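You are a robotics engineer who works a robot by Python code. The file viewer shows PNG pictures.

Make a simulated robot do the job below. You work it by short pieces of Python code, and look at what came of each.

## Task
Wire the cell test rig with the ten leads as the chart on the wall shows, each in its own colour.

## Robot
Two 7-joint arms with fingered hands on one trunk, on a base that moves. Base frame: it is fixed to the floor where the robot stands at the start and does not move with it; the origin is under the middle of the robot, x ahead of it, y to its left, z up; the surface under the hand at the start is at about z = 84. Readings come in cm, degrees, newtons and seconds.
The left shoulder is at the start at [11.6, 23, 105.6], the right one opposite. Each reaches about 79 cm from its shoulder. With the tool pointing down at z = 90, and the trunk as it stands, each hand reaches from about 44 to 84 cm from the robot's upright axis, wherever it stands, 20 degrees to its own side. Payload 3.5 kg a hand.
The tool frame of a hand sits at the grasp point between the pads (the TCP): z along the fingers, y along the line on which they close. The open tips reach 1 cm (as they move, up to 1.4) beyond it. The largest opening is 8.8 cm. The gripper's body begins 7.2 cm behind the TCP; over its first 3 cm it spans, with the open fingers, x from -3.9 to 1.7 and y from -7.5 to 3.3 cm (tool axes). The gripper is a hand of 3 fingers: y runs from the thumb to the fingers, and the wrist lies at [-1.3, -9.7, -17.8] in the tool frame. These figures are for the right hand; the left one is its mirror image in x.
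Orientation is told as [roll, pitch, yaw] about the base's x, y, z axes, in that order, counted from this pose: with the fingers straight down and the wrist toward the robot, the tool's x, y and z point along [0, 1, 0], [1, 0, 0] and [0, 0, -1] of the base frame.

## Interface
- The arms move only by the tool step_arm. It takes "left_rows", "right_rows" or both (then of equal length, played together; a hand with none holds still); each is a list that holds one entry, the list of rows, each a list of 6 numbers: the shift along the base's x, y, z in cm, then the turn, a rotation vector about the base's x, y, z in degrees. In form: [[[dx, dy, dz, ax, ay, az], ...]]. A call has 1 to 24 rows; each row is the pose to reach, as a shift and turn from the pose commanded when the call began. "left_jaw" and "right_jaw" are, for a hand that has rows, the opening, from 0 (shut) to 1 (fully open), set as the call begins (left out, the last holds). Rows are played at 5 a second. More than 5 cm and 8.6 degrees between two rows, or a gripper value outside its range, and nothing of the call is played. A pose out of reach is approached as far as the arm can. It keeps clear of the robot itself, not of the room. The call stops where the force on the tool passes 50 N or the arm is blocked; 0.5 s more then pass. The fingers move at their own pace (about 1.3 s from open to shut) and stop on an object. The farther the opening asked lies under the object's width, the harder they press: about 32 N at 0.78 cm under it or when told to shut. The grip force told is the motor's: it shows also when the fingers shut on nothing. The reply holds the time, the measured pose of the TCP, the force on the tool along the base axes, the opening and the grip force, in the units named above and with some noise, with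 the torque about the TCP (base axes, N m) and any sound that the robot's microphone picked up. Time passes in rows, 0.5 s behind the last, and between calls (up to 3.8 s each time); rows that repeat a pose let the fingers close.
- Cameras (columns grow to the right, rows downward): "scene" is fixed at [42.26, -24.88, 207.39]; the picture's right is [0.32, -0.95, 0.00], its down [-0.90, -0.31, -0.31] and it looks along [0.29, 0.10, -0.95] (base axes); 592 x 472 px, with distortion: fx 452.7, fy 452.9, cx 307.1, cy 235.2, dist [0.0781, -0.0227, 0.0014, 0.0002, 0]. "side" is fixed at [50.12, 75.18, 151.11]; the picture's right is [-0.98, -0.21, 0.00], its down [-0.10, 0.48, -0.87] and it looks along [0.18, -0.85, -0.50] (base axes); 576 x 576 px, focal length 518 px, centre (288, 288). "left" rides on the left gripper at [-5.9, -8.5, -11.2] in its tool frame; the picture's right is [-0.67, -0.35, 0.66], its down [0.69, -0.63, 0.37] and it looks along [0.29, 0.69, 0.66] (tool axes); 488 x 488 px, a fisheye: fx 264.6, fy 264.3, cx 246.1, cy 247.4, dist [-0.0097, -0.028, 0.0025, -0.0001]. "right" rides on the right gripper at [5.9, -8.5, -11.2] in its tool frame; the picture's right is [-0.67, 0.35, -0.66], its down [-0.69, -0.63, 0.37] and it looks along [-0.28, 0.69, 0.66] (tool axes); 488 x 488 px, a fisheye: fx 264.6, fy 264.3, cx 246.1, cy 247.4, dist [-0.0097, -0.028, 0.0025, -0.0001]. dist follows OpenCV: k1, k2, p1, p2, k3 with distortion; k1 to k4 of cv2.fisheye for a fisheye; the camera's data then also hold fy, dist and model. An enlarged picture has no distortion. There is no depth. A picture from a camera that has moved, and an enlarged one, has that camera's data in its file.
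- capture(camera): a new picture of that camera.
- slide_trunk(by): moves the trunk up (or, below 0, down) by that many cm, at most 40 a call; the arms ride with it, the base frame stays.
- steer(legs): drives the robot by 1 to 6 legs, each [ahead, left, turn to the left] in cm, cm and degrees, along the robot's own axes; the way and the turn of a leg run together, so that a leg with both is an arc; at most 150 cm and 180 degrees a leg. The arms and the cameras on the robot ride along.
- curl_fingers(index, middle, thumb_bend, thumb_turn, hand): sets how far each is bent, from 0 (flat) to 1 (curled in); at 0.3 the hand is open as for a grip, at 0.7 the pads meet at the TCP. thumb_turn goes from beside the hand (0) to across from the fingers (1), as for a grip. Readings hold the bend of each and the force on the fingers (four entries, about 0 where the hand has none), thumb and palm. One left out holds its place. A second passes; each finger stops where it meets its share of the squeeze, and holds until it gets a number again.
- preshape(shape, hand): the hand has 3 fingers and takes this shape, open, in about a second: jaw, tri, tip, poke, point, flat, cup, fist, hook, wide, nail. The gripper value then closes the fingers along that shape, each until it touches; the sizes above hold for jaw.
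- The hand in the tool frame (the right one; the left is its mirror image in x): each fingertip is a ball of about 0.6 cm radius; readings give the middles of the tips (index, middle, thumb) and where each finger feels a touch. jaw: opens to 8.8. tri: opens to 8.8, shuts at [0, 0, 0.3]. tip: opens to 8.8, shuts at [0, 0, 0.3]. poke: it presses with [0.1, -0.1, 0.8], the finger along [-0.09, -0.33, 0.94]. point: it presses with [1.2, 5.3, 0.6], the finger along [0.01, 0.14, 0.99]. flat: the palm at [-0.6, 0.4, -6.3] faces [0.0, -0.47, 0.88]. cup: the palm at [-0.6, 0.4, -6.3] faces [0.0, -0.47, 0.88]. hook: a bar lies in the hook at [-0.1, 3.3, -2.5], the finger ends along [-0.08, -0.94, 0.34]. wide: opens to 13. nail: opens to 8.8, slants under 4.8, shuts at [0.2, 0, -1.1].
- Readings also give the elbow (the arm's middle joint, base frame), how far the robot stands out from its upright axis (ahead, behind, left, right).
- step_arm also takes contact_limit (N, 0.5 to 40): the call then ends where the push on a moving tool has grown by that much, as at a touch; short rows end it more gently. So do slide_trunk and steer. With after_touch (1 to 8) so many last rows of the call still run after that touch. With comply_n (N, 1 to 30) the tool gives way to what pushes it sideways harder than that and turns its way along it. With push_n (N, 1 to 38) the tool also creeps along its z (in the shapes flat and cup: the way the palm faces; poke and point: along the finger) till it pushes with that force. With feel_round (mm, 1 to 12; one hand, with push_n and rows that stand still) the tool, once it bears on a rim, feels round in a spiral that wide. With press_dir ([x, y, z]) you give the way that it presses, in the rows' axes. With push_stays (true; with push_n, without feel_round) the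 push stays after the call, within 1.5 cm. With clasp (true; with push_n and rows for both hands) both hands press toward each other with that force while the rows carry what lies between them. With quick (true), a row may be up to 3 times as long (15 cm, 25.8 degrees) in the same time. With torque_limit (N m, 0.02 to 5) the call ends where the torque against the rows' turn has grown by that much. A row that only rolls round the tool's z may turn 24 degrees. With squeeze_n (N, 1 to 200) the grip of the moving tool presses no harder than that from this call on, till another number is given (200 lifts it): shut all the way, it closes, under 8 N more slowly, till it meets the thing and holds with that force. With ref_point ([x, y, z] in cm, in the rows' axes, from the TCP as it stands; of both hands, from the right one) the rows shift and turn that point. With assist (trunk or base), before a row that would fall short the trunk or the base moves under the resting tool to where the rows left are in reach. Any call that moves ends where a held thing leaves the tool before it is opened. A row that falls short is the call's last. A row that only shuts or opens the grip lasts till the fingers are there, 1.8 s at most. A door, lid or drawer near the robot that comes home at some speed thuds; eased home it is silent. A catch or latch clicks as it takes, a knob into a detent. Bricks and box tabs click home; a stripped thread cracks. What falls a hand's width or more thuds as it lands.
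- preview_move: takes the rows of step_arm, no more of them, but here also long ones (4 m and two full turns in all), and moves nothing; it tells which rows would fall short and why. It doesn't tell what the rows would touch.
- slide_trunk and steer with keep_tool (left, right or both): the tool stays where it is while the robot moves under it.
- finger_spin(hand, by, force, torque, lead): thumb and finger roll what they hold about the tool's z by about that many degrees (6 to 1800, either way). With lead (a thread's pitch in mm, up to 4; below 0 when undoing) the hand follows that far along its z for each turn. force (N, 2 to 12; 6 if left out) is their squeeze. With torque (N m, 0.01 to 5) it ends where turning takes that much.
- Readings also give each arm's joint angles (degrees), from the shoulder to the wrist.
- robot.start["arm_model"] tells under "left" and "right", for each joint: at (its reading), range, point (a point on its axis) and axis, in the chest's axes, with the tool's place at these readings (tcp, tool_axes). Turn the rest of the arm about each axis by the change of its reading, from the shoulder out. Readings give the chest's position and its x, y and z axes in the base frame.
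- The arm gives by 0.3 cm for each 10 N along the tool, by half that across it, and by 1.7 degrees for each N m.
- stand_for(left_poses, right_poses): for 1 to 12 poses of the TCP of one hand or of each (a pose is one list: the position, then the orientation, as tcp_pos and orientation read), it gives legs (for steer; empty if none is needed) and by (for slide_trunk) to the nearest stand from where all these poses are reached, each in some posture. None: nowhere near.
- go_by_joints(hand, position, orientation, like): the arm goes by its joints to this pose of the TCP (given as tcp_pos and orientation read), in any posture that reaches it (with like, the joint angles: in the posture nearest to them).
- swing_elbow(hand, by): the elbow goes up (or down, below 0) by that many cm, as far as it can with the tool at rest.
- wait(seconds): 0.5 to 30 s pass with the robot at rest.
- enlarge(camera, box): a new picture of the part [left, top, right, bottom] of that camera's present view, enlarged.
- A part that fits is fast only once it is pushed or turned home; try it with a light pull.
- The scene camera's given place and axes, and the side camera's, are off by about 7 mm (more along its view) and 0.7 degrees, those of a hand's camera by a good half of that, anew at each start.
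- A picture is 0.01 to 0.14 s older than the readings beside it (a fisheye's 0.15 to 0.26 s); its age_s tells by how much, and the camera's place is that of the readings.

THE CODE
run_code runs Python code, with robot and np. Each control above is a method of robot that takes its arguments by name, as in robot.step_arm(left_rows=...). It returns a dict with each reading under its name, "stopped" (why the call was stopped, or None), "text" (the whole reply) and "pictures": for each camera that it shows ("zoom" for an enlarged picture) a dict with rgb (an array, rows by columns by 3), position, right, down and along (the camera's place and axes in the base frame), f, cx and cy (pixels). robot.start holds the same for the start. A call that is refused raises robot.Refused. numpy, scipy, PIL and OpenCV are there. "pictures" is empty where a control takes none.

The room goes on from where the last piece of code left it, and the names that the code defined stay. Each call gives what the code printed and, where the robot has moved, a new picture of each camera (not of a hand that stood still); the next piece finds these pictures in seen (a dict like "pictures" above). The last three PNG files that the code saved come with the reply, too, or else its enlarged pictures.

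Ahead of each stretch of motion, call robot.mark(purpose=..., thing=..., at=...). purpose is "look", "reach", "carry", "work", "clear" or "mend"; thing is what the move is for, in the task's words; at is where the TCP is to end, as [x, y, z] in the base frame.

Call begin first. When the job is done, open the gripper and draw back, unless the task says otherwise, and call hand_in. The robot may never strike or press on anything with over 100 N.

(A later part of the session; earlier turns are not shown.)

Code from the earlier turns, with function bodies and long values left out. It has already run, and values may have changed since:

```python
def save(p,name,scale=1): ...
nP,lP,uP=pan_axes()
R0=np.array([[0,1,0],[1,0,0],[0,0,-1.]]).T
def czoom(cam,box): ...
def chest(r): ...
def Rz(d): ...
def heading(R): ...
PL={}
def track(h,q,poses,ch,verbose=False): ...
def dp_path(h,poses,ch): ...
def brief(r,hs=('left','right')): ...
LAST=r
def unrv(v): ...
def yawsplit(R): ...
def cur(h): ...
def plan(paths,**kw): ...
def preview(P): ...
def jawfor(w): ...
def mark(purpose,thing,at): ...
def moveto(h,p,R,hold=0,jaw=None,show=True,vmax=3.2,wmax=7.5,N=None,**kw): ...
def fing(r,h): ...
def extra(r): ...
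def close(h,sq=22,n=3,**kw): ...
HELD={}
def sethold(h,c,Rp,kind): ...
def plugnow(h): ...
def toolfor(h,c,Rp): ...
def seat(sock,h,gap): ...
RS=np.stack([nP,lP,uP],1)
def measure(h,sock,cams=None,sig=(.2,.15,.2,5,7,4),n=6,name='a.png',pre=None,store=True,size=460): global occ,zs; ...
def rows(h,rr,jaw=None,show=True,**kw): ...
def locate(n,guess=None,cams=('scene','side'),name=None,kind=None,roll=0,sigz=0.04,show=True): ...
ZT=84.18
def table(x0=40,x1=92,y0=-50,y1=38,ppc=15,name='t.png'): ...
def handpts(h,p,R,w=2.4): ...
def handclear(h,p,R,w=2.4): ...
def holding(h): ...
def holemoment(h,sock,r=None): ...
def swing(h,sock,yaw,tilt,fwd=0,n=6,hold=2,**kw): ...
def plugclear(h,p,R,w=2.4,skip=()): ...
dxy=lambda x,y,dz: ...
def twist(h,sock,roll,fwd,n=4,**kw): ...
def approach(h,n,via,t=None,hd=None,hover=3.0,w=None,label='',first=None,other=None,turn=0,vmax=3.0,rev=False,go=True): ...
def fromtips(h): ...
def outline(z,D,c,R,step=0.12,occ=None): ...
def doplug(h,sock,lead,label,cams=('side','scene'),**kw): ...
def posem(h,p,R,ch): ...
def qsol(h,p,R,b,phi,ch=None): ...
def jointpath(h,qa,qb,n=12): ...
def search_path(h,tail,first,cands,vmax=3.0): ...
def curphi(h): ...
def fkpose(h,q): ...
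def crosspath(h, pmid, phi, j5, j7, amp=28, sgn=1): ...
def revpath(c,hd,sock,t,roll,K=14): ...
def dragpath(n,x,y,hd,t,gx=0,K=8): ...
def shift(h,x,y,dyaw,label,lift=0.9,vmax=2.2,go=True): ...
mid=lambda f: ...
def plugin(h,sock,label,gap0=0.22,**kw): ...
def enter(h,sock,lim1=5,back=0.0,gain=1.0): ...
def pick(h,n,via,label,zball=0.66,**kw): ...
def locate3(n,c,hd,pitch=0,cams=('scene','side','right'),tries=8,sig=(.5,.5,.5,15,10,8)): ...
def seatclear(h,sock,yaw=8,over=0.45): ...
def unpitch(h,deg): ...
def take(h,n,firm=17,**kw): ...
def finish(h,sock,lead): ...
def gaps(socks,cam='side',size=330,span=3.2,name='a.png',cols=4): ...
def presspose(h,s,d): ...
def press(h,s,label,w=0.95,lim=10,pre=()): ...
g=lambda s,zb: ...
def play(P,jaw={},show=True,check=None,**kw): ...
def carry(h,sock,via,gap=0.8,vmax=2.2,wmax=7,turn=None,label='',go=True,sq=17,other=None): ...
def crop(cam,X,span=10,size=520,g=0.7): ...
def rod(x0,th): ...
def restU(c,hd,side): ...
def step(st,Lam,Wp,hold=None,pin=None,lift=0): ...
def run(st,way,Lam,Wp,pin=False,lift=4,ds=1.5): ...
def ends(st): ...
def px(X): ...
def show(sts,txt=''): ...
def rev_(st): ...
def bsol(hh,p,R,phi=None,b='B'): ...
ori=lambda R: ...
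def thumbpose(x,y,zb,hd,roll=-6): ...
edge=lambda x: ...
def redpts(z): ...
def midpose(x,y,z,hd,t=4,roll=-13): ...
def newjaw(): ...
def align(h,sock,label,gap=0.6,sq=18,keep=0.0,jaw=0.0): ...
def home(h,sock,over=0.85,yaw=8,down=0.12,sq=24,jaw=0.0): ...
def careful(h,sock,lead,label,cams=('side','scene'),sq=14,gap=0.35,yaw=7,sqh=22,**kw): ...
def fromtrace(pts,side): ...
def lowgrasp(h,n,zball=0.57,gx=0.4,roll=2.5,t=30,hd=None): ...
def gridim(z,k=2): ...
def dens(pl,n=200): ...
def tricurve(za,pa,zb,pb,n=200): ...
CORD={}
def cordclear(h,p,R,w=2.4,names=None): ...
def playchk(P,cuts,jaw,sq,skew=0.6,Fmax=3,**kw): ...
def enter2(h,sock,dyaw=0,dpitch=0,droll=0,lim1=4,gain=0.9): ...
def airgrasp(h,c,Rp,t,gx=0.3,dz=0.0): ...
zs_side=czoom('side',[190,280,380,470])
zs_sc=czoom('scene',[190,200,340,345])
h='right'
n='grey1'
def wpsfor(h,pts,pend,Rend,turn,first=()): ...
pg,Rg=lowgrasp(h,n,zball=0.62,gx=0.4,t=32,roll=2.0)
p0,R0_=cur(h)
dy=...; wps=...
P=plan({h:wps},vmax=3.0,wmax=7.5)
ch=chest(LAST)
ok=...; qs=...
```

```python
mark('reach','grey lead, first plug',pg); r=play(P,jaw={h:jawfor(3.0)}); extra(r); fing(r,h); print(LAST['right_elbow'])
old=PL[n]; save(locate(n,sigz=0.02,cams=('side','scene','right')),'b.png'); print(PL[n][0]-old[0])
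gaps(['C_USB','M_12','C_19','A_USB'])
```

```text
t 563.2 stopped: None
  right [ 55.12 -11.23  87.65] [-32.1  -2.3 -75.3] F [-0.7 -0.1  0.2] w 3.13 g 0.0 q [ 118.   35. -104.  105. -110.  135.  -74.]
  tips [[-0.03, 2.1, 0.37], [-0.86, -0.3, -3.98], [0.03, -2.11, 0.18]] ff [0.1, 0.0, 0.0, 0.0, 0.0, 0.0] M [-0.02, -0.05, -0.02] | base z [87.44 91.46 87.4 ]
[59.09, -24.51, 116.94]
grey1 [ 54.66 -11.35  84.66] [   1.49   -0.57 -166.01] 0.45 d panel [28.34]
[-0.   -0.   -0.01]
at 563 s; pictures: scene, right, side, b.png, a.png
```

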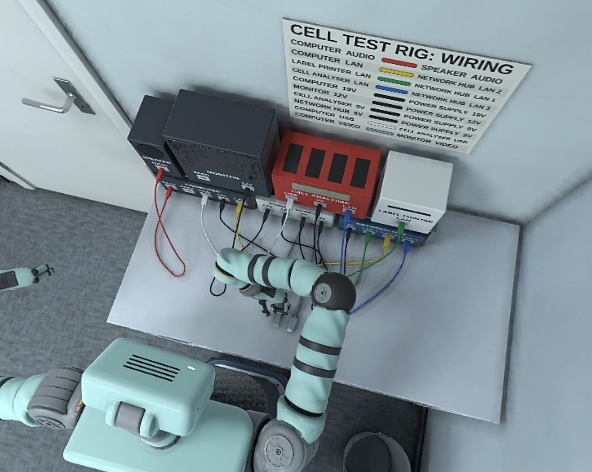

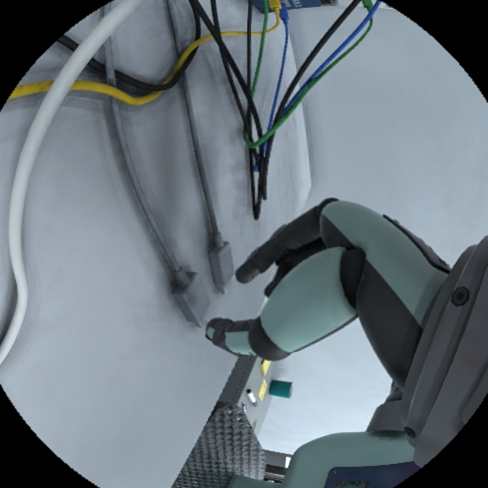

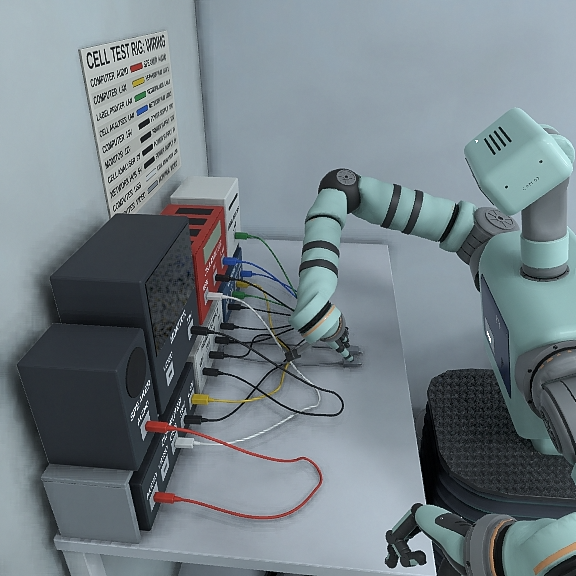

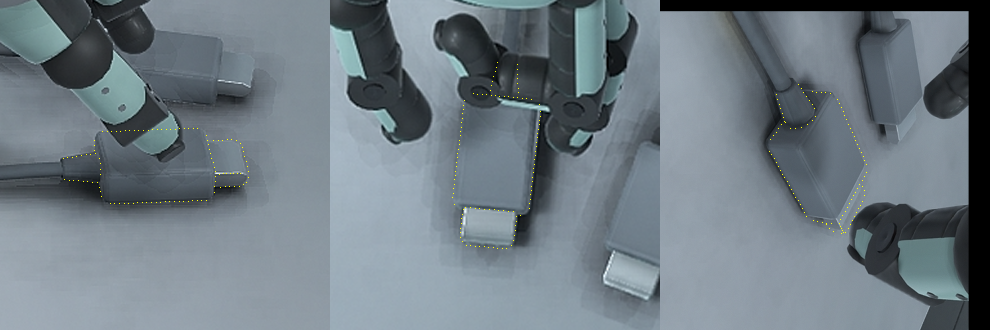

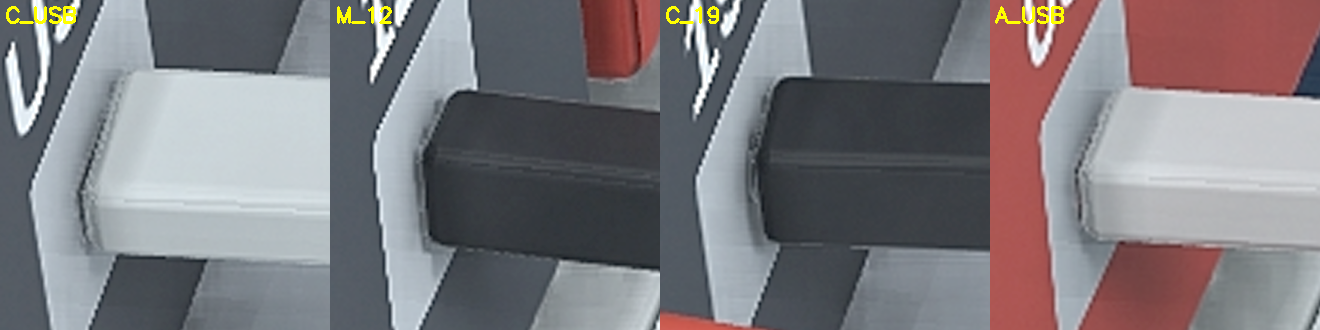

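```python
pg,Rg=lowgrasp(h,n,zball=0.60,gx=0.35,t=32,roll=2.0); pg=pg+Rg[:,1]*0.04
P=plan({h:[(pg+[0,0,1.0],Rg),(pg,Rg)]},vmax=0.8,wmax=4); P[h]+=[P[h][-1]]
r=play(P,contact_limit=4); fing(r,h); extra(r); print(pg-cur(h)[0])
if np.linalg.norm(pg-cur(h)[0])<0.28:
    r=close(h,11,n=2); c=PL[n][0].copy(); c[2]=ZT+0.5; sethold(h,c,Rz(heading(PL[n][1])),'vid'); print(holding(h))
    p,R=cur(h); c_,Rp_=plugnow(h); T=p+np.array(LAST[h+'_fingertips'])@R.T; print('tips in plug frame',(T-c_)@Rp_)
save(np.hstack([crop(c_,PL[n][0]+[0,0,0.5],7,460) for c_ in ('side','scene','right')]),'a.png')
```

```text
t 564.8 stopped: None
  right [ 55.05 -11.    85.12] [-32.2  -1.9 -75.8] F [-0.4  0.2 -0.3] w 3.13 g 0.0 q [ 114.   34. -104.  104. -112.  134.  -72.]
  tips [[-0.03, 2.1, 0.37], [-0.86, -0.3, -3.98], [0.03, -2.11, 0.18]] ff [0.0, 0.1, 0.1, 0.1, 0.1, 0.0] M [0.03, 0.0, -0.02] | base z [84.89 88.93 84.88]
[ 0.09 -0.26 -0.11]
at 565 s; pictures: scene, right, side, a.png
```

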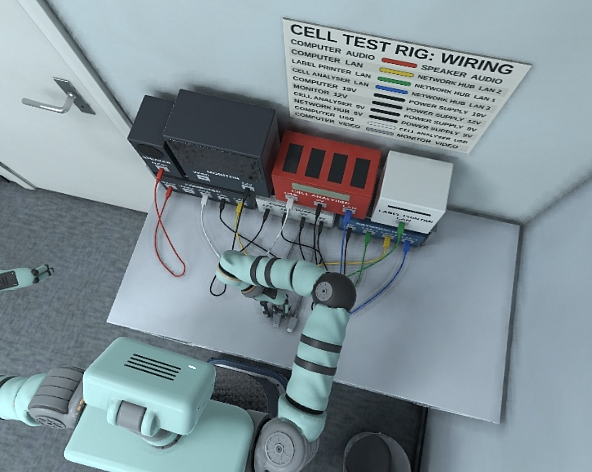

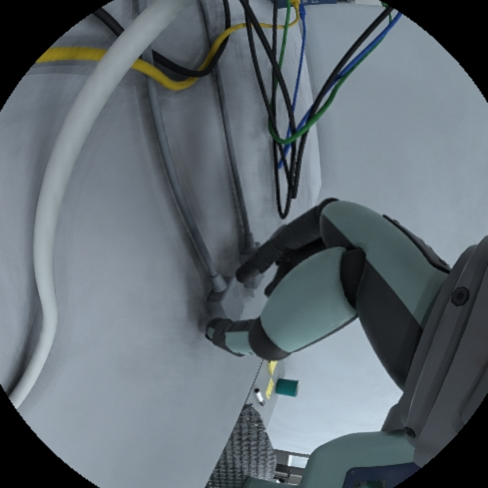

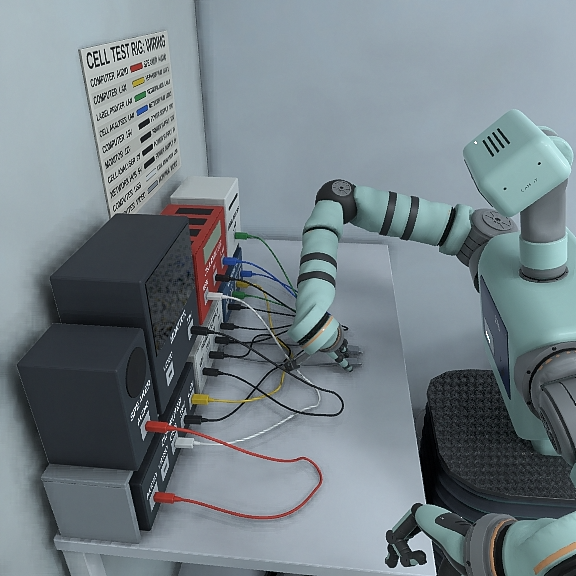

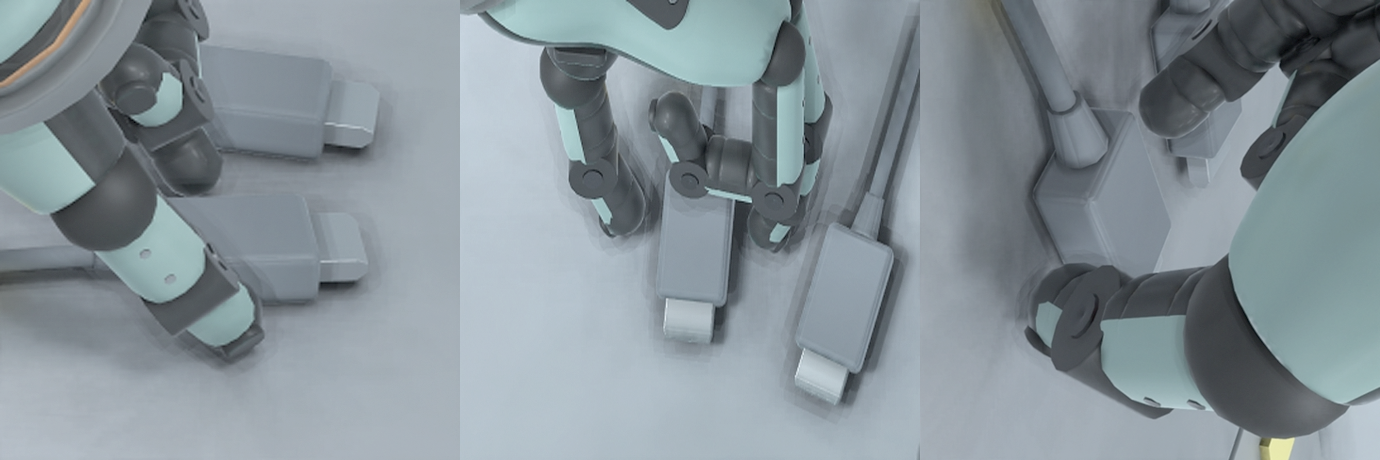

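```python
r=moveto(h,pg-[0,0,0.04],Rg,N=2,hold=1,contact_limit=4,show=False); brief(r,[h]); fing(r,h); print(pg-cur(h)[0])
if np.linalg.norm(pg-cur(h)[0])<0.28:
    r=close(h,11,n=2); c=PL[n][0].copy(); c[2]=ZT+0.5; sethold(h,c,Rz(heading(PL[n][1])),'vid'); print(holding(h))
    p,R=cur(h); c_,Rp_=plugnow(h); T=p+np.array(LAST[h+'_fingertips'])@R.T; print('tips in plug frame',(T-c_)@Rp_)
save(np.hstack([crop(c_,PL[n][0]+[0,0,0.5],7,460) for c_ in ('side','scene','right')]),'a.png')
```

```text
t 566.2 stopped: stopped in row 3 (right hand): the force on the tool changed by as much as was asked; the commanded pose now lies on the row's line, as far along as the tool got
  right [ 55.4  -11.42  85.02] [-31.7  -2.  -76.3] F [-0.6 -0.6  2.3] w 3.07 g 0.1 q [ 114.   34. -104.  104. -112.  133.  -71.]
  tips [[-0.03, 2.1, 0.37], [-0.86, -0.3, -3.98], [-0.08, -2.19, 0.26]] ff [0.0, 0.0, 0.0, 0.1, 2.1, 0.0] M [0.05, 0.03, 0.03] | base z [84.79 88.85 84.76]
[-0.26  0.16 -0.01]
at 566 s; pictures: scene, side, a.png
```

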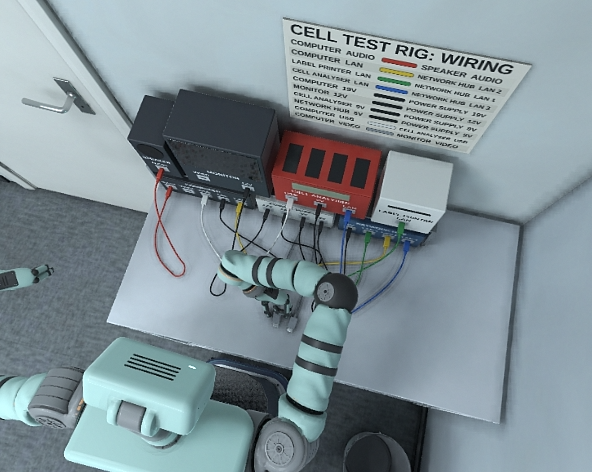

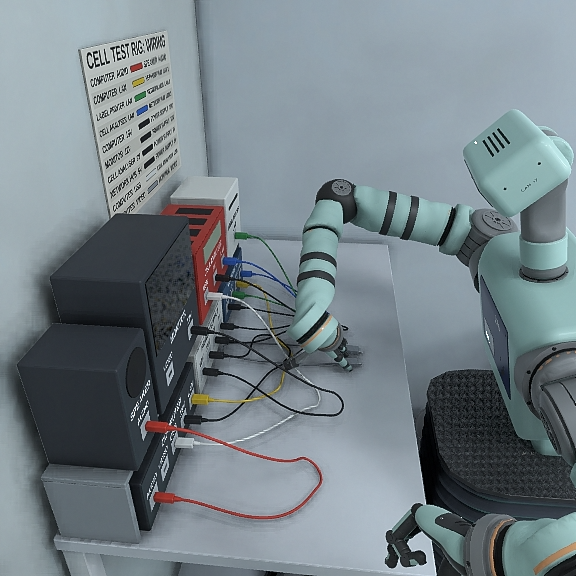

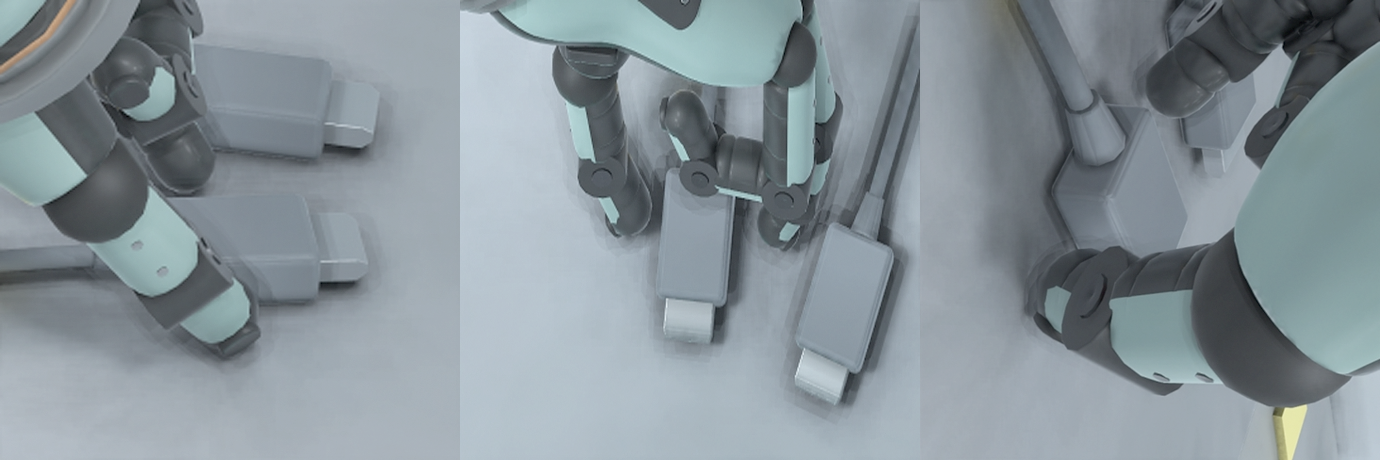

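```python
r=close(h,11,n=2); c=PL[n][0].copy(); c[2]=ZT+0.5; sethold(h,c,Rz(heading(PL[n][1])),'vid'); ok=holding(h)
p,R=cur(h); c_,Rp_=plugnow(h); T=p+np.array(LAST[h+'_fingertips'])@R.T; print('tips in plug frame',(T-c_)@Rp_)
if ok and not r['stopped']:
    mark('carry','grey lead to COMPUTER VIDEO',[77.4,24.4,88.6])
    r=rows(h,[[0,0,0.3],[-0.2,0,1.0]],jaw=0.0,squeeze_n=13,show=False); extra(r); fromtips(h); brief(r,[h]); fing(r,h); holding(h)
    measure(h,'C_VID',cams=['side','scene','right'],size=420,sig=(.3,.15,.2,4,6,5),n=8,name='b.png')
    p,R=cur(h); c_,Rp_=plugnow(h); T=p+np.array(LAST[h+'_fingertips'])@R.T; print('tips in plug frame',(T-c_)@Rp_)
```

```text
t 568.7 stopped: None
  right [ 55.42 -11.4   84.97] [-31.6  -1.9 -76.3] F [ 1.  -0.8  3.6] w 1.64 g 8.3 q [ 114.   34. -104.  104. -112.  133.  -71.]
  tips [[0.01, 1.47, 0.34], [-0.71, -0.26, -4.72], [-0.1, -1.41, 0.2]] ff [5.2, 0.0, 0.1, 0.0, 7.5, 0.1] M [0.04, 0.01, -0.01] | base z [84.72 89.35 84.81]
  holding: True span 2.88 skew x,z [0.11 0.14]
tips in plug frame [[-0.55  1.71  0.04]
 [-2.6  -0.17  4.67]
 [-0.55 -1.18  0.13]]
t 569.7 stopped: None
  right [ 55.06 -11.49  85.94] [-31.6  -1.9 -76.3] F [ 0.  -0.6 -0.5] w 1.62 g 5.8 q [ 115.   35. -104.  106. -112.  134.  -71.]
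  tips [[0.02, 1.33, 0.34], [-0.71, -0.19, -4.9], [-0.05, -1.48, 0.22]] ff [5.5, 0.0, 0.0, 0.1, 5.5, 0.0] M [-0.01, -0.02, -0.02] | base z [85.68 90.48 85.73]
  holding: True span 2.81 skew x,z [0.07 0.12]
   fits [(np.float64(0.64), [-0.04, -0.02, -0.11, 2.55, -0.86, -1.16]), (np.float64(0.64), [-0.04, -0.02, -0.11, 2.46, -0.85, -1.2]), (np.float64(0.64), [-0.05, -0.02, -0.11, 2.47, -0.83, -1.17])]
  tip to C_VID (in,left,up) [-31.08 -33.81  -2.59] plug roll/pitch(down+)/yaw [   1.9    -0.85 -173.15]
tips in plug frame [[-0.55  1.42  0.11]
 [-2.57 -0.14  4.98]
 [-0.5  -1.39  0.24]]
at 570 s; pictures: scene, right, side, b.png
```

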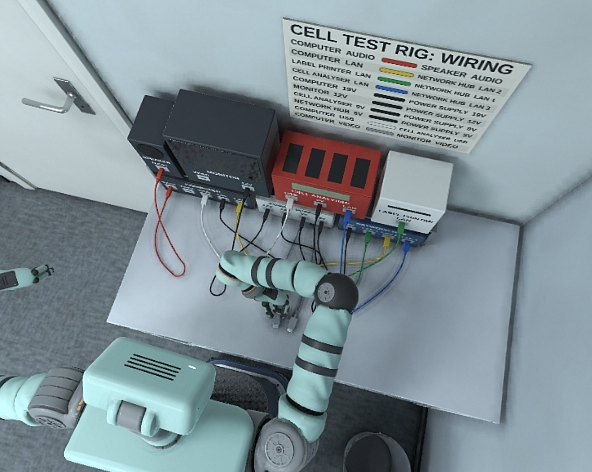

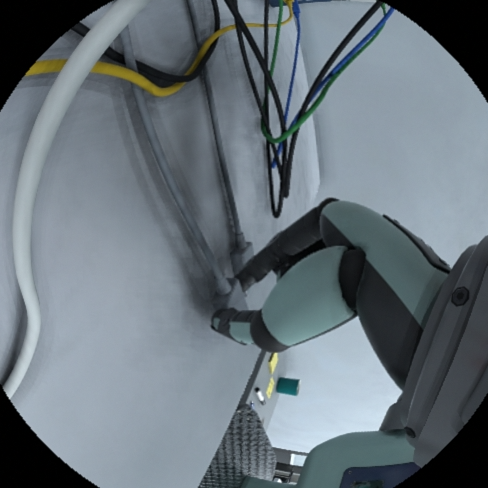

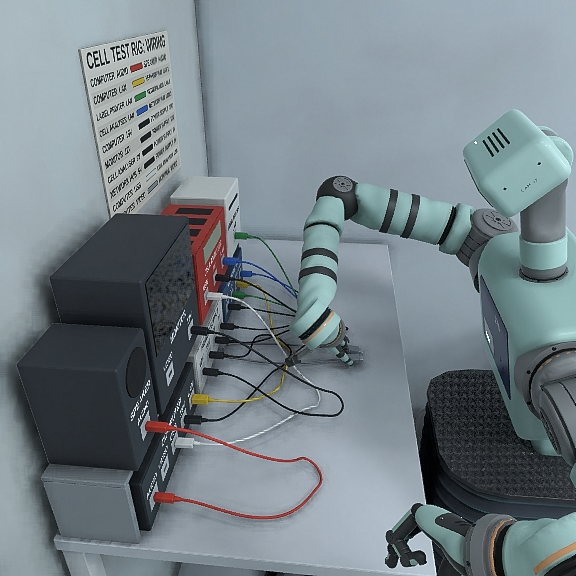

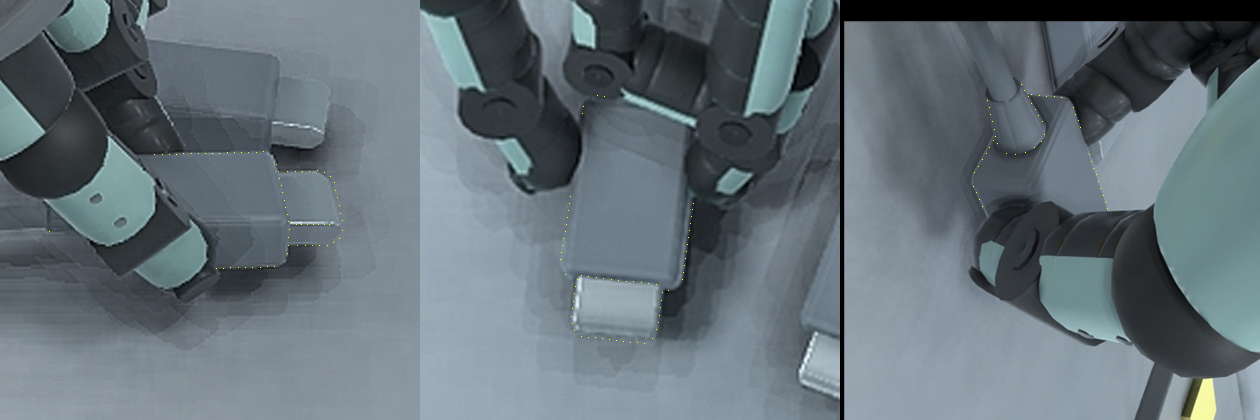

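```python
sock='C_VID'; pp,Rpp=toolfor(h,seat(sock,h,0.9),RS)
wps,dy=wpsfor(h,[((53.5,-10,90),0.02),((52,-4,94.5),0.24),((53.5,5,96),0.55),((59,13,94.5),0.82),((67,18.3,91.9),0.97),((72,22.6,90.2),1.0)],pp,Rpp,-1)
P=plan({h:wps},vmax=2.0,wmax=6.5); P[h]+=[P[h][-1]]*2; print(dy,len(P[h]),preview(P))
for i,(p,R) in enumerate(P[h]):
    if i%2: continue
    c=p+R@HELD[h]['c']; tip=c+R@HELD[h]['R'][:,0]*2.5
    print(i,p.round(1),cordclear(h,p,R,1.7),plugclear(h,p,R,1.7).min(),handclear(h,p,R,1.7).min(),'tip',[float(np.linalg.norm(CORD[k]-tip,axis=1).min().round(1)) for k in CORD])
ch=chest(LAST); print(dp_path(h,P[h][::2],ch))
```

```text
-186.34065180295414 41 every row is in reach
right fingertips at the last pose, as now bent (base frame): [[75.6, 25.7, 88.3], [73.8, 24.0, 93.1], [76.0, 23.0, 88.4]]
0 [ 54.8 -11.3  86.6] {'kA': (1.9, 12), 'red': (16.6, 12), 'white': (2.9, 12)} 9.0 15.7 tip [16.2, 29.4, 13.7]
2 [ 53.6 -10.2  89.6] {'kA': (2.7, 12), 'red': (17.3, 12), 'white': (5.3, 12)} 9.0 16.3 tip [15.2, 28.7, 14.0]
4 [52.7 -8.1 92.1] {'kA': (3.9, 12), 'red': (18.9, 12), 'white': (6.3, 12)} 9.0 15.2 tip [13.4, 26.9, 14.0]
6 [52.3 -6.5 93.4] {'kA': (4.9, 12), 'red': (20.8, 12), 'white': (5.9, 12)} 9.0 13.7 tip [11.9, 25.2, 13.9]
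8 [52.  -4.8 94.2] {'kA': (6.2, 12), 'red': (21.4, 7), 'white': (5.3, 12)} 9.0 12.6 tip [10.6, 23.5, 13.8]
10 [52.  -2.9 94.8] {'kA': (7.2, 6), 'red': (20.2, 6), 'white': (5.0, 12)} 9.0 11.8 tip [9.3, 21.5, 13.6]
12 [52.2 -1.  95.3] {'kA': (6.4, 6), 'red': (18.8, 6), 'white': (5.2, 12)} 9.0 11.4 tip [8.2, 19.5, 13.7]
14 [52.5  1.  95.7] {'kA': (5.9, 6), 'red': (17.4, 6), 'white': (6.0, 12)} 9.0 11.5 tip [7.6, 17.5, 13.6]
16 [53.   2.9 95.9] {'kA': (5.7, 6), 'red': (16.0, 6), 'white': (7.1, 12)} 9.0 12.1 tip [7.6, 15.6, 13.4]
18 [53.5  4.9 96. ] {'kA': (5.9, 6), 'red': (14.6, 6), 'white': (8.5, 12)} 9.0 13.1 tip [8.1, 13.9, 13.4]
20 [54.2  6.9 95.9] {'kA': (6.1, 6), 'red': (13.1, 6), 'white': (9.8, 12)} 9.0 14.3 tip [8.2, 12.1, 13.3]
22 [55.4  8.8 95.6] {'kA': (6.2, 6), 'red': (11.5, 6), 'white': (10.9, 12)} 9.0 15.4 tip [8.5, 10.4, 13.1]
24 [57.  10.8 95.1] {'kA': (6.5, 7), 'red': (9.4, 0), 'white': (10.7, 6)} 9.0 16.4 tip [9.0, 8.8, 12.3]
26 [58.9 12.9 94.5] {'kA': (6.9, 7), 'red': (7.3, 0), 'white': (10.1, 6)} 9.0 17.1 tip [10.0, 7.4, 10.9]
28 [61.6 14.9 93.7] {'kA': (7.4, 8), 'red': (5.1, 0), 'white': (8.6, 6)} 9.0 17.0 tip [11.3, 6.2, 8.9]
30 [64.8 16.8 92.6] {'kA': (7.9, 12), 'red': (3.2, 0), 'white': (6.5, 6)} 9.0 14.2 tip [13.0, 6.2, 6.3]
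32 [67.8 19.  91.6] {'kA': (7.0, 12), 'red': (1.3, 2), 'white': (4.3, 6)} 7.7 11.1 tip [15.4, 7.3, 4.3]
34 [70.6 21.5 90.7] {'kA': (7.4, 12), 'red': (1.1, 3), 'white': (3.0, 6)} 4.7 8.2 tip [18.4, 7.9, 3.7]
36 [73.6 23.5 89.5] {'kA': (6.6, 11), 'red': (-0.2, 9), 'white': (2.4, 6)} 2.7 5.0 tip [21.4, 6.0, 5.2]
38 [75.5 24.3 88.6] {'kA': (5.9, 11), 'red': (0.9, 9), 'white': (2.3, 7)} 2.1 3.0 tip [22.9, 6.1, 6.7]
40 [75.5 24.3 88.6] {'kA': (5.9, 11), 'red': (0.9, 9), 'white': (2.3, 7)} 2.1 3.0 tip [22.9, 6.1, 6.7]
{'B': (23, 124, 64, array([ 119.,   34., -108.,  106., -105.,  128.,  -70.]), array([  92.,    3.,  -55.,   54., -138.,   60.,  129.]))}
at 570 s; pictures: scene, side
```

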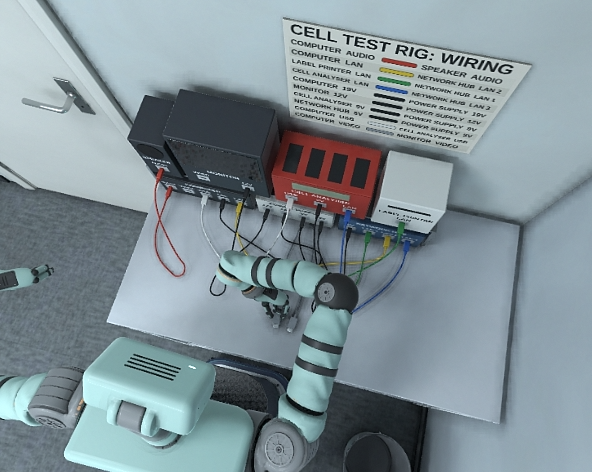

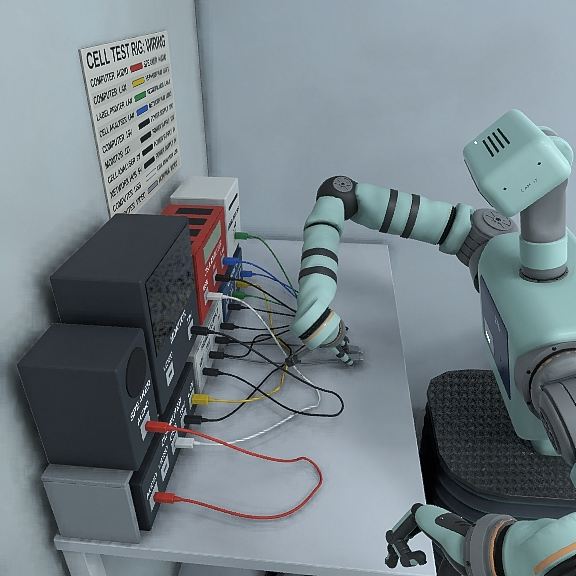

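```python
wps,dy=wpsfor(h,[((53.5,-10,90),0.02),((52,-4,94.5),0.24),((53.5,5,96),0.55),((59,13,94.5),0.82),((67.5,17.8,91.9),0.97),((73.4,21.3,90.3),1.0)],pp,Rpp,-1)
P=plan({h:wps},vmax=2.0,wmax=6.5); P[h]+=[P[h][-1]]*2; print(len(P[h]),[cordclear(h,p,R,1.7,['red','white']) for p,R in P[h][30:]])
Pfull=P
ok=playchk({h:P[h][:27]},[14],{h:0.01},13,skew=0.5,Fmax=2.5); print(ok,LAST['right_elbow'])
im=table(42,86,-26,32,ppc=17)
save(czoom('side',[150,280,390,520])['rgb'],'a.png')
```

```text
41 [{'red': (3.5, 1), 'white': (6.3, 6)}, {'red': (2.8, 5), 'white': (5.1, 6)}, {'red': (2.0, 2), 'white': (4.0, 6)}, {'red': (1.9, 2), 'white': (3.0, 6)}, {'red': (2.3, 3), 'white': (2.1, 6)}, {'red': (1.6, 3), 'white': (1.4, 6)}, {'red': (1.0, 9), 'white': (1.5, 6)}, {'red': (0.8, 9), 'white': (2.0, 7)}, {'red': (0.9, 9), 'white': (2.3, 7)}, {'red': (0.9, 9), 'white': (2.3, 7)}, {'red': (0.9, 9), 'white': (2.3, 7)}]
t 572.9 stopped: None
  right [52.51  0.11 95.53] [ -31.3   -1.2 -147.6] F [0.4 0.3 0.6] w 1.54 g 5.7 q [ 96.  39. -65. 100. -82. 119.   8.]
  tips [[0.02, 1.33, 0.34], [-0.71, -0.19, -4.9], [-0.05, -1.48, 0.22]] ff [5.4, 0.0, 0.1, 0.0, 5.5, 0.0] M [0.0, 0.01, 0.03] | base z [ 95.26 100.08  95.34]
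  holding: True span 2.81 skew x,z [0.07 0.12]
t 576.0 stopped: None
  right [59.23 13.09 94.45] [-30.8  -0.6 130.3] F [ 0.4 -0.1  0.6] w 1.55 g 5.0 q [  89.   32.  -57.  109. -115.   68.  119.]
  tips [[0.16, 1.29, 0.32], [-0.71, -0.19, -4.9], [-0.16, -1.39, 0.17]] ff [10.3, 0.1, 0.0, 0.0, 10.5, 0.1] M [0.0, -0.01, 0.01] | base z [94.11 99.02 94.37]
  holding: True span 2.68 skew x,z [0.32 0.15]
True [60.16, -27.65, 103.39]
at 577 s; pictures: scene, right, side, t.png, a.png
```

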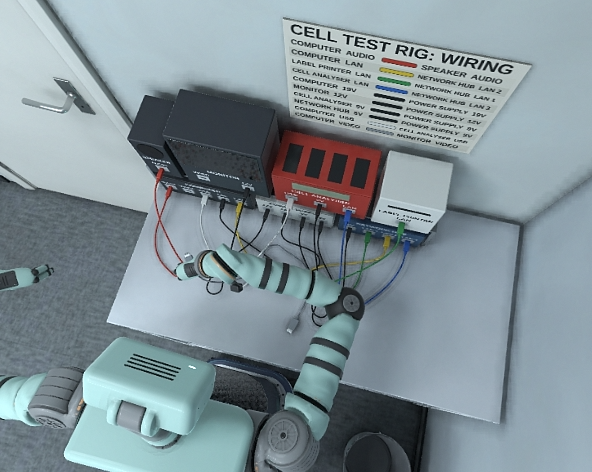

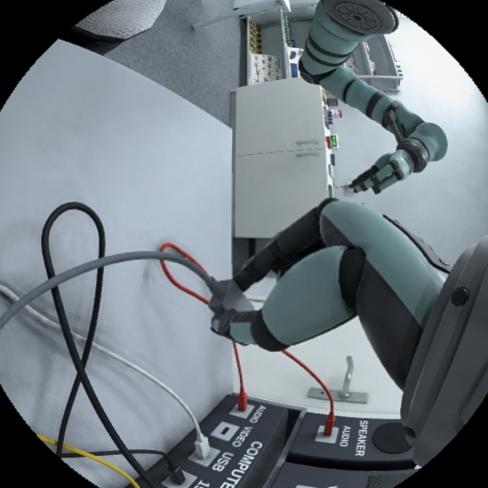

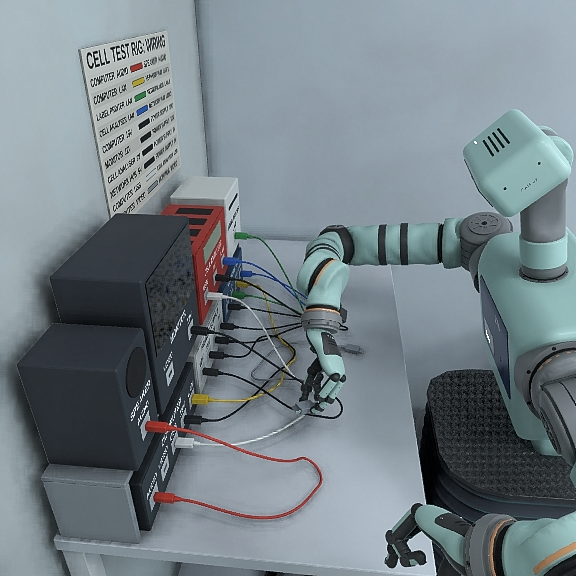

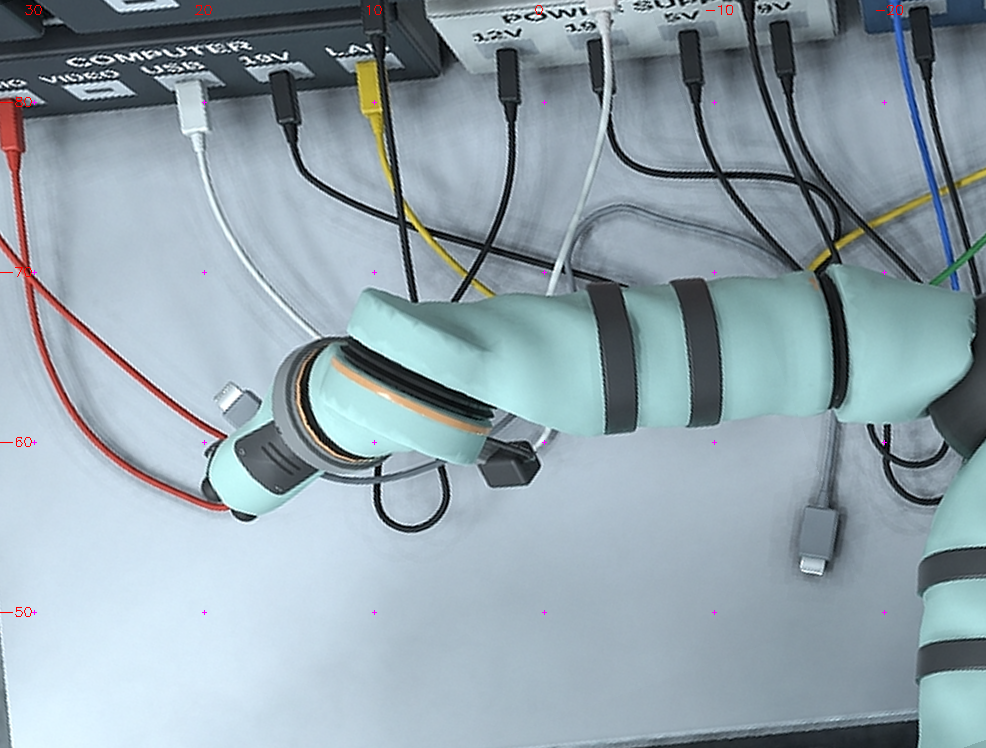

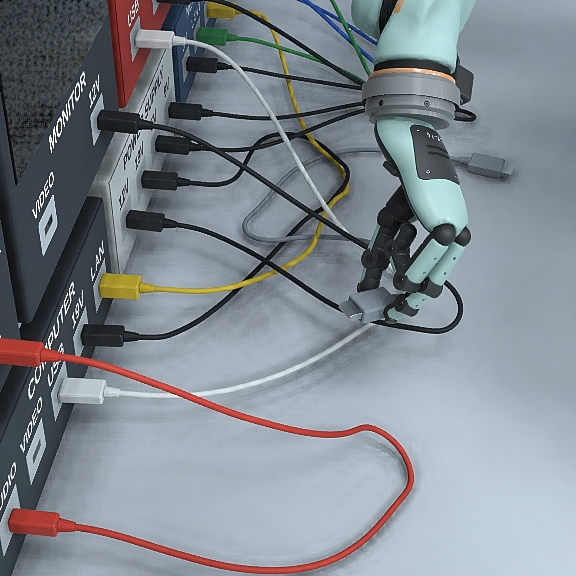

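```python
ok=playchk({h:Pfull[h][27:]},[7],{},13,skew=0.6,Fmax=2.5); print(ok,LAST['right_elbow'])
if ok:
    fromtips(h); measure(h,sock,cams=['side','scene',h],size=420,sig=(.3,.15,.2,4,6,5),n=8)
    p,R=cur(h); c_,Rp_=plugnow(h); T=p+np.array(LAST[h+'_fingertips'])@R.T; print('tips in plug frame',(T-c_)@Rp_)
save(czoom('side',[150,280,390,520])['rgb'],'b.png')
```

```text
t 579.9 stopped: None
  right [70.   19.25 91.39] [-30.7   0.4  99.1] F [-0.4  1.  -0.5] w 1.58 g 6.3 q [  93.   18.  -62.   85. -140.   68.  144.]
  tips [[0.16, 1.29, 0.32], [-0.71, -0.19, -4.9], [0.03, -1.52, 0.31]] ff [5.6, 0.0, 0.0, 0.0, 5.9, 0.0] M [0.04, -0.02, 0.01] | base z [91.02 95.97 91.12]
  holding: True span 2.81 skew x,z [0.13 0.01]
t 581.4 stopped: None
  right [75.39 24.36 88.55] [-30.8   0.5  96.9] F [-0.6 -0.4 -0.1] w 1.65 g 5.7 q [  96.    4.  -60.   56. -134.   59.  133.]
  tips [[0.03, 1.2, 0.31], [-0.71, -0.19, -4.9], [-0.1, -1.53, 0.23]] ff [6.8, 0.0, 0.0, 0.0, 7.2, 0.1] M [-0.01, 0.01, 0.01] | base z [88.26 93.12 88.42]
  holding: True span 2.73 skew x,z [0.13 0.08]
True [57.25, -12.7, 103.16]
   fits [(np.float64(0.66), [-0.06, 0.28, 0.19, 1.85, -11.61, 1.0]), (np.float64(0.66), [-0.06, 0.28, 0.19, 1.85, -11.59, 1.0]), (np.float64(0.65), [-0.06, 0.28, 0.19, 1.82, -11.6, 1.04])]
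  tip to C_VID (in,left,up) [-1.15  0.4   0.65] plug roll/pitch(down+)/yaw [ -0.77 -11.62   3.22]
tips in plug frame [[-0.45  1.1   0.04]
 [-1.5  -0.25  5.21]
 [-0.44 -1.64  0.17]]
at 582 s; pictures: scene, right, side, a.png, b.png
```

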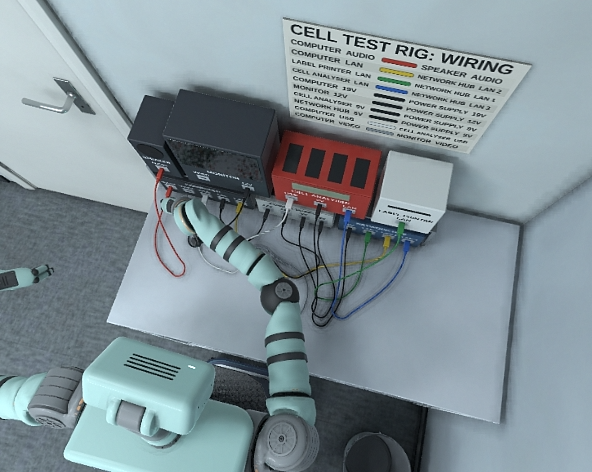

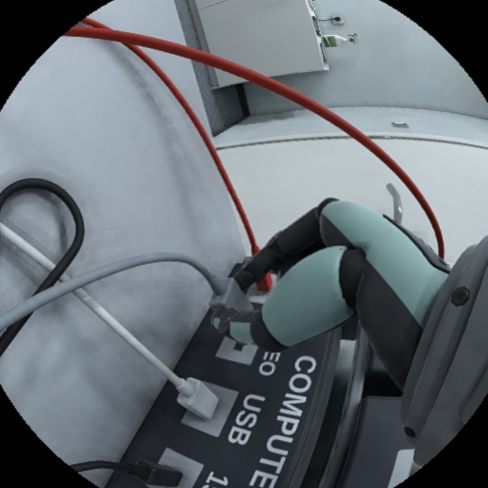

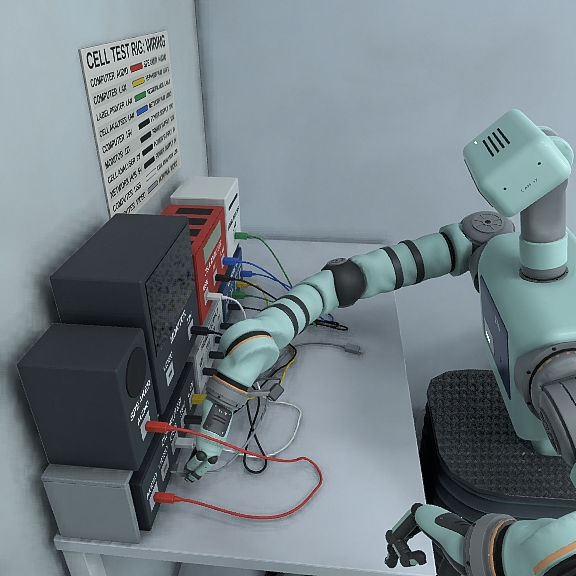

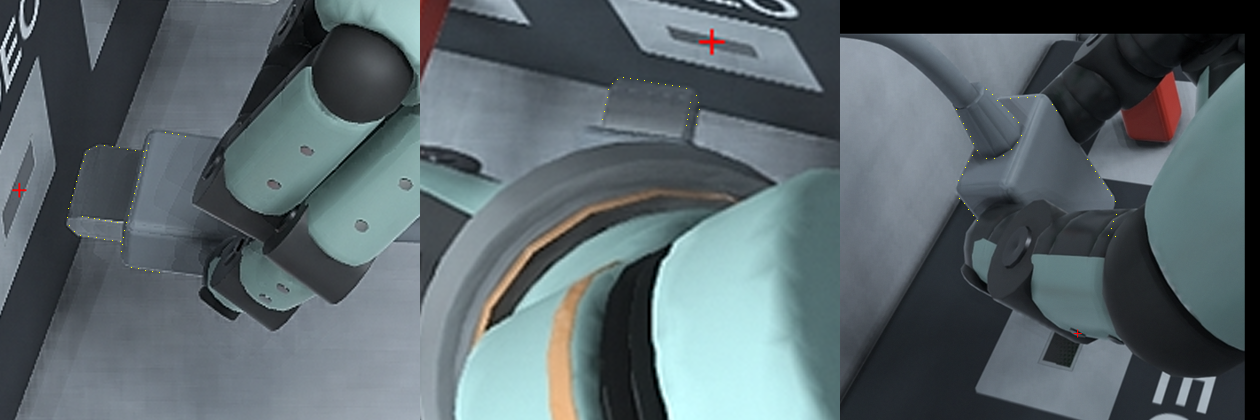

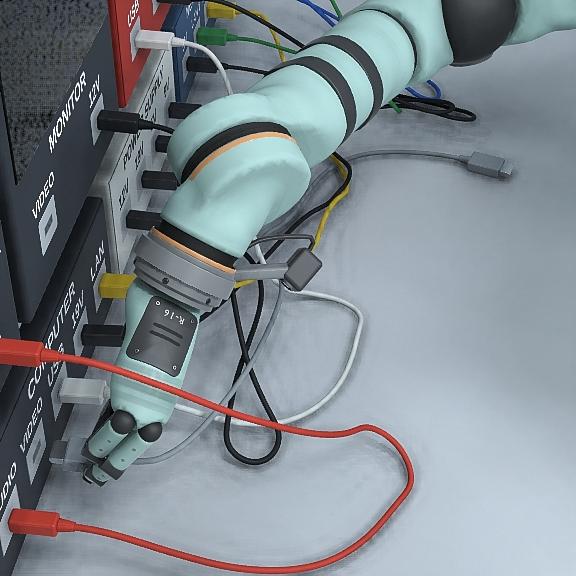

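```python
measure(h,sock,cams=['side','scene'],size=420,sig=(.15,.15,.15,2,3,3),n=6,name='b.png')
print(seatclear(h,sock,6))
align(h,sock,'grey lead into COMPUTER VIDEO',gap=0.35,sq=9,keep=6.5,jaw=0.0)
measure(h,sock,cams=['side','scene'],size=420,sig=(.15,.15,.15,2,3,3),n=6,name='b.png');
measure(h,sock,cams=['side','scene',h],size=420,sig=(.15,.15,.15,2,3,3),n=6,name='a.png',store=False);
```

```text
fits [(np.float64(0.74), [0.0, -0.05, 0.03, -0.51, 1.3, 1.04]), (np.float64(0.73), [-0.0, -0.04, 0.03, -0.39, 1.31, 1.03]), (np.float64(0.73), [-0.0, -0.04, 0.03, -0.41, 1.31, 1.05])]
  tip to C_VID (in,left,up) [-1.14  0.4   0.63] plug roll/pitch(down+)/yaw [ -1.47 -10.3    4.25]
[2.1 0.6 0.6 9.3]
t 582.7 stopped: None
  right [76.25 24.37 88.12] [-27.   -0.8  92.7] F [ 0.5 -1.5  0. ] w 1.63 g 4.1 q [  96.    3.  -58.   51. -132.   59.  134.]
  tips [[0.02, 1.39, 0.39], [-0.8, -0.15, -4.69], [-0.1, -1.53, 0.23]] ff [3.6, 0.1, 0.0, 0.0, 3.9, 0.1] M [-0.01, 0.02, 0.02] | base z [87.78 92.66 87.94]
   fits [(np.float64(0.69), [-0.06, -0.05, -0.02, -0.74, 0.98, 0.41]), (np.float64(0.64), [-0.08, -0.02, 0.01, -0.6, 0.74, 0.85]), (np.float64(0.48), [0.1, 0.09, 0.1, -0.32, -1.32, 1.28])]
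  tip to C_VID (in,left,up) [-0.32  0.07 -0.07] plug roll/pitch(down+)/yaw [-0.75 -5.59  0.25]
   fits [(np.float64(0.7), [0.0, 0.01, -0.1, -0.27, -0.93, -1.85]), (np.float64(0.7), [0.0, 0.01, -0.1, -0.26, -0.9, -1.86]), (np.float64(0.7), [0.0, 0.01, -0.1, -0.39, -0.9, -1.84])]
  tip to C_VID (in,left,up) [-0.32 -0.   -0.13] plug roll/pitch(down+)/yaw [-0.83 -6.54 -1.6 ]
at 583 s; pictures: scene, right, side, b.png, a.png
```

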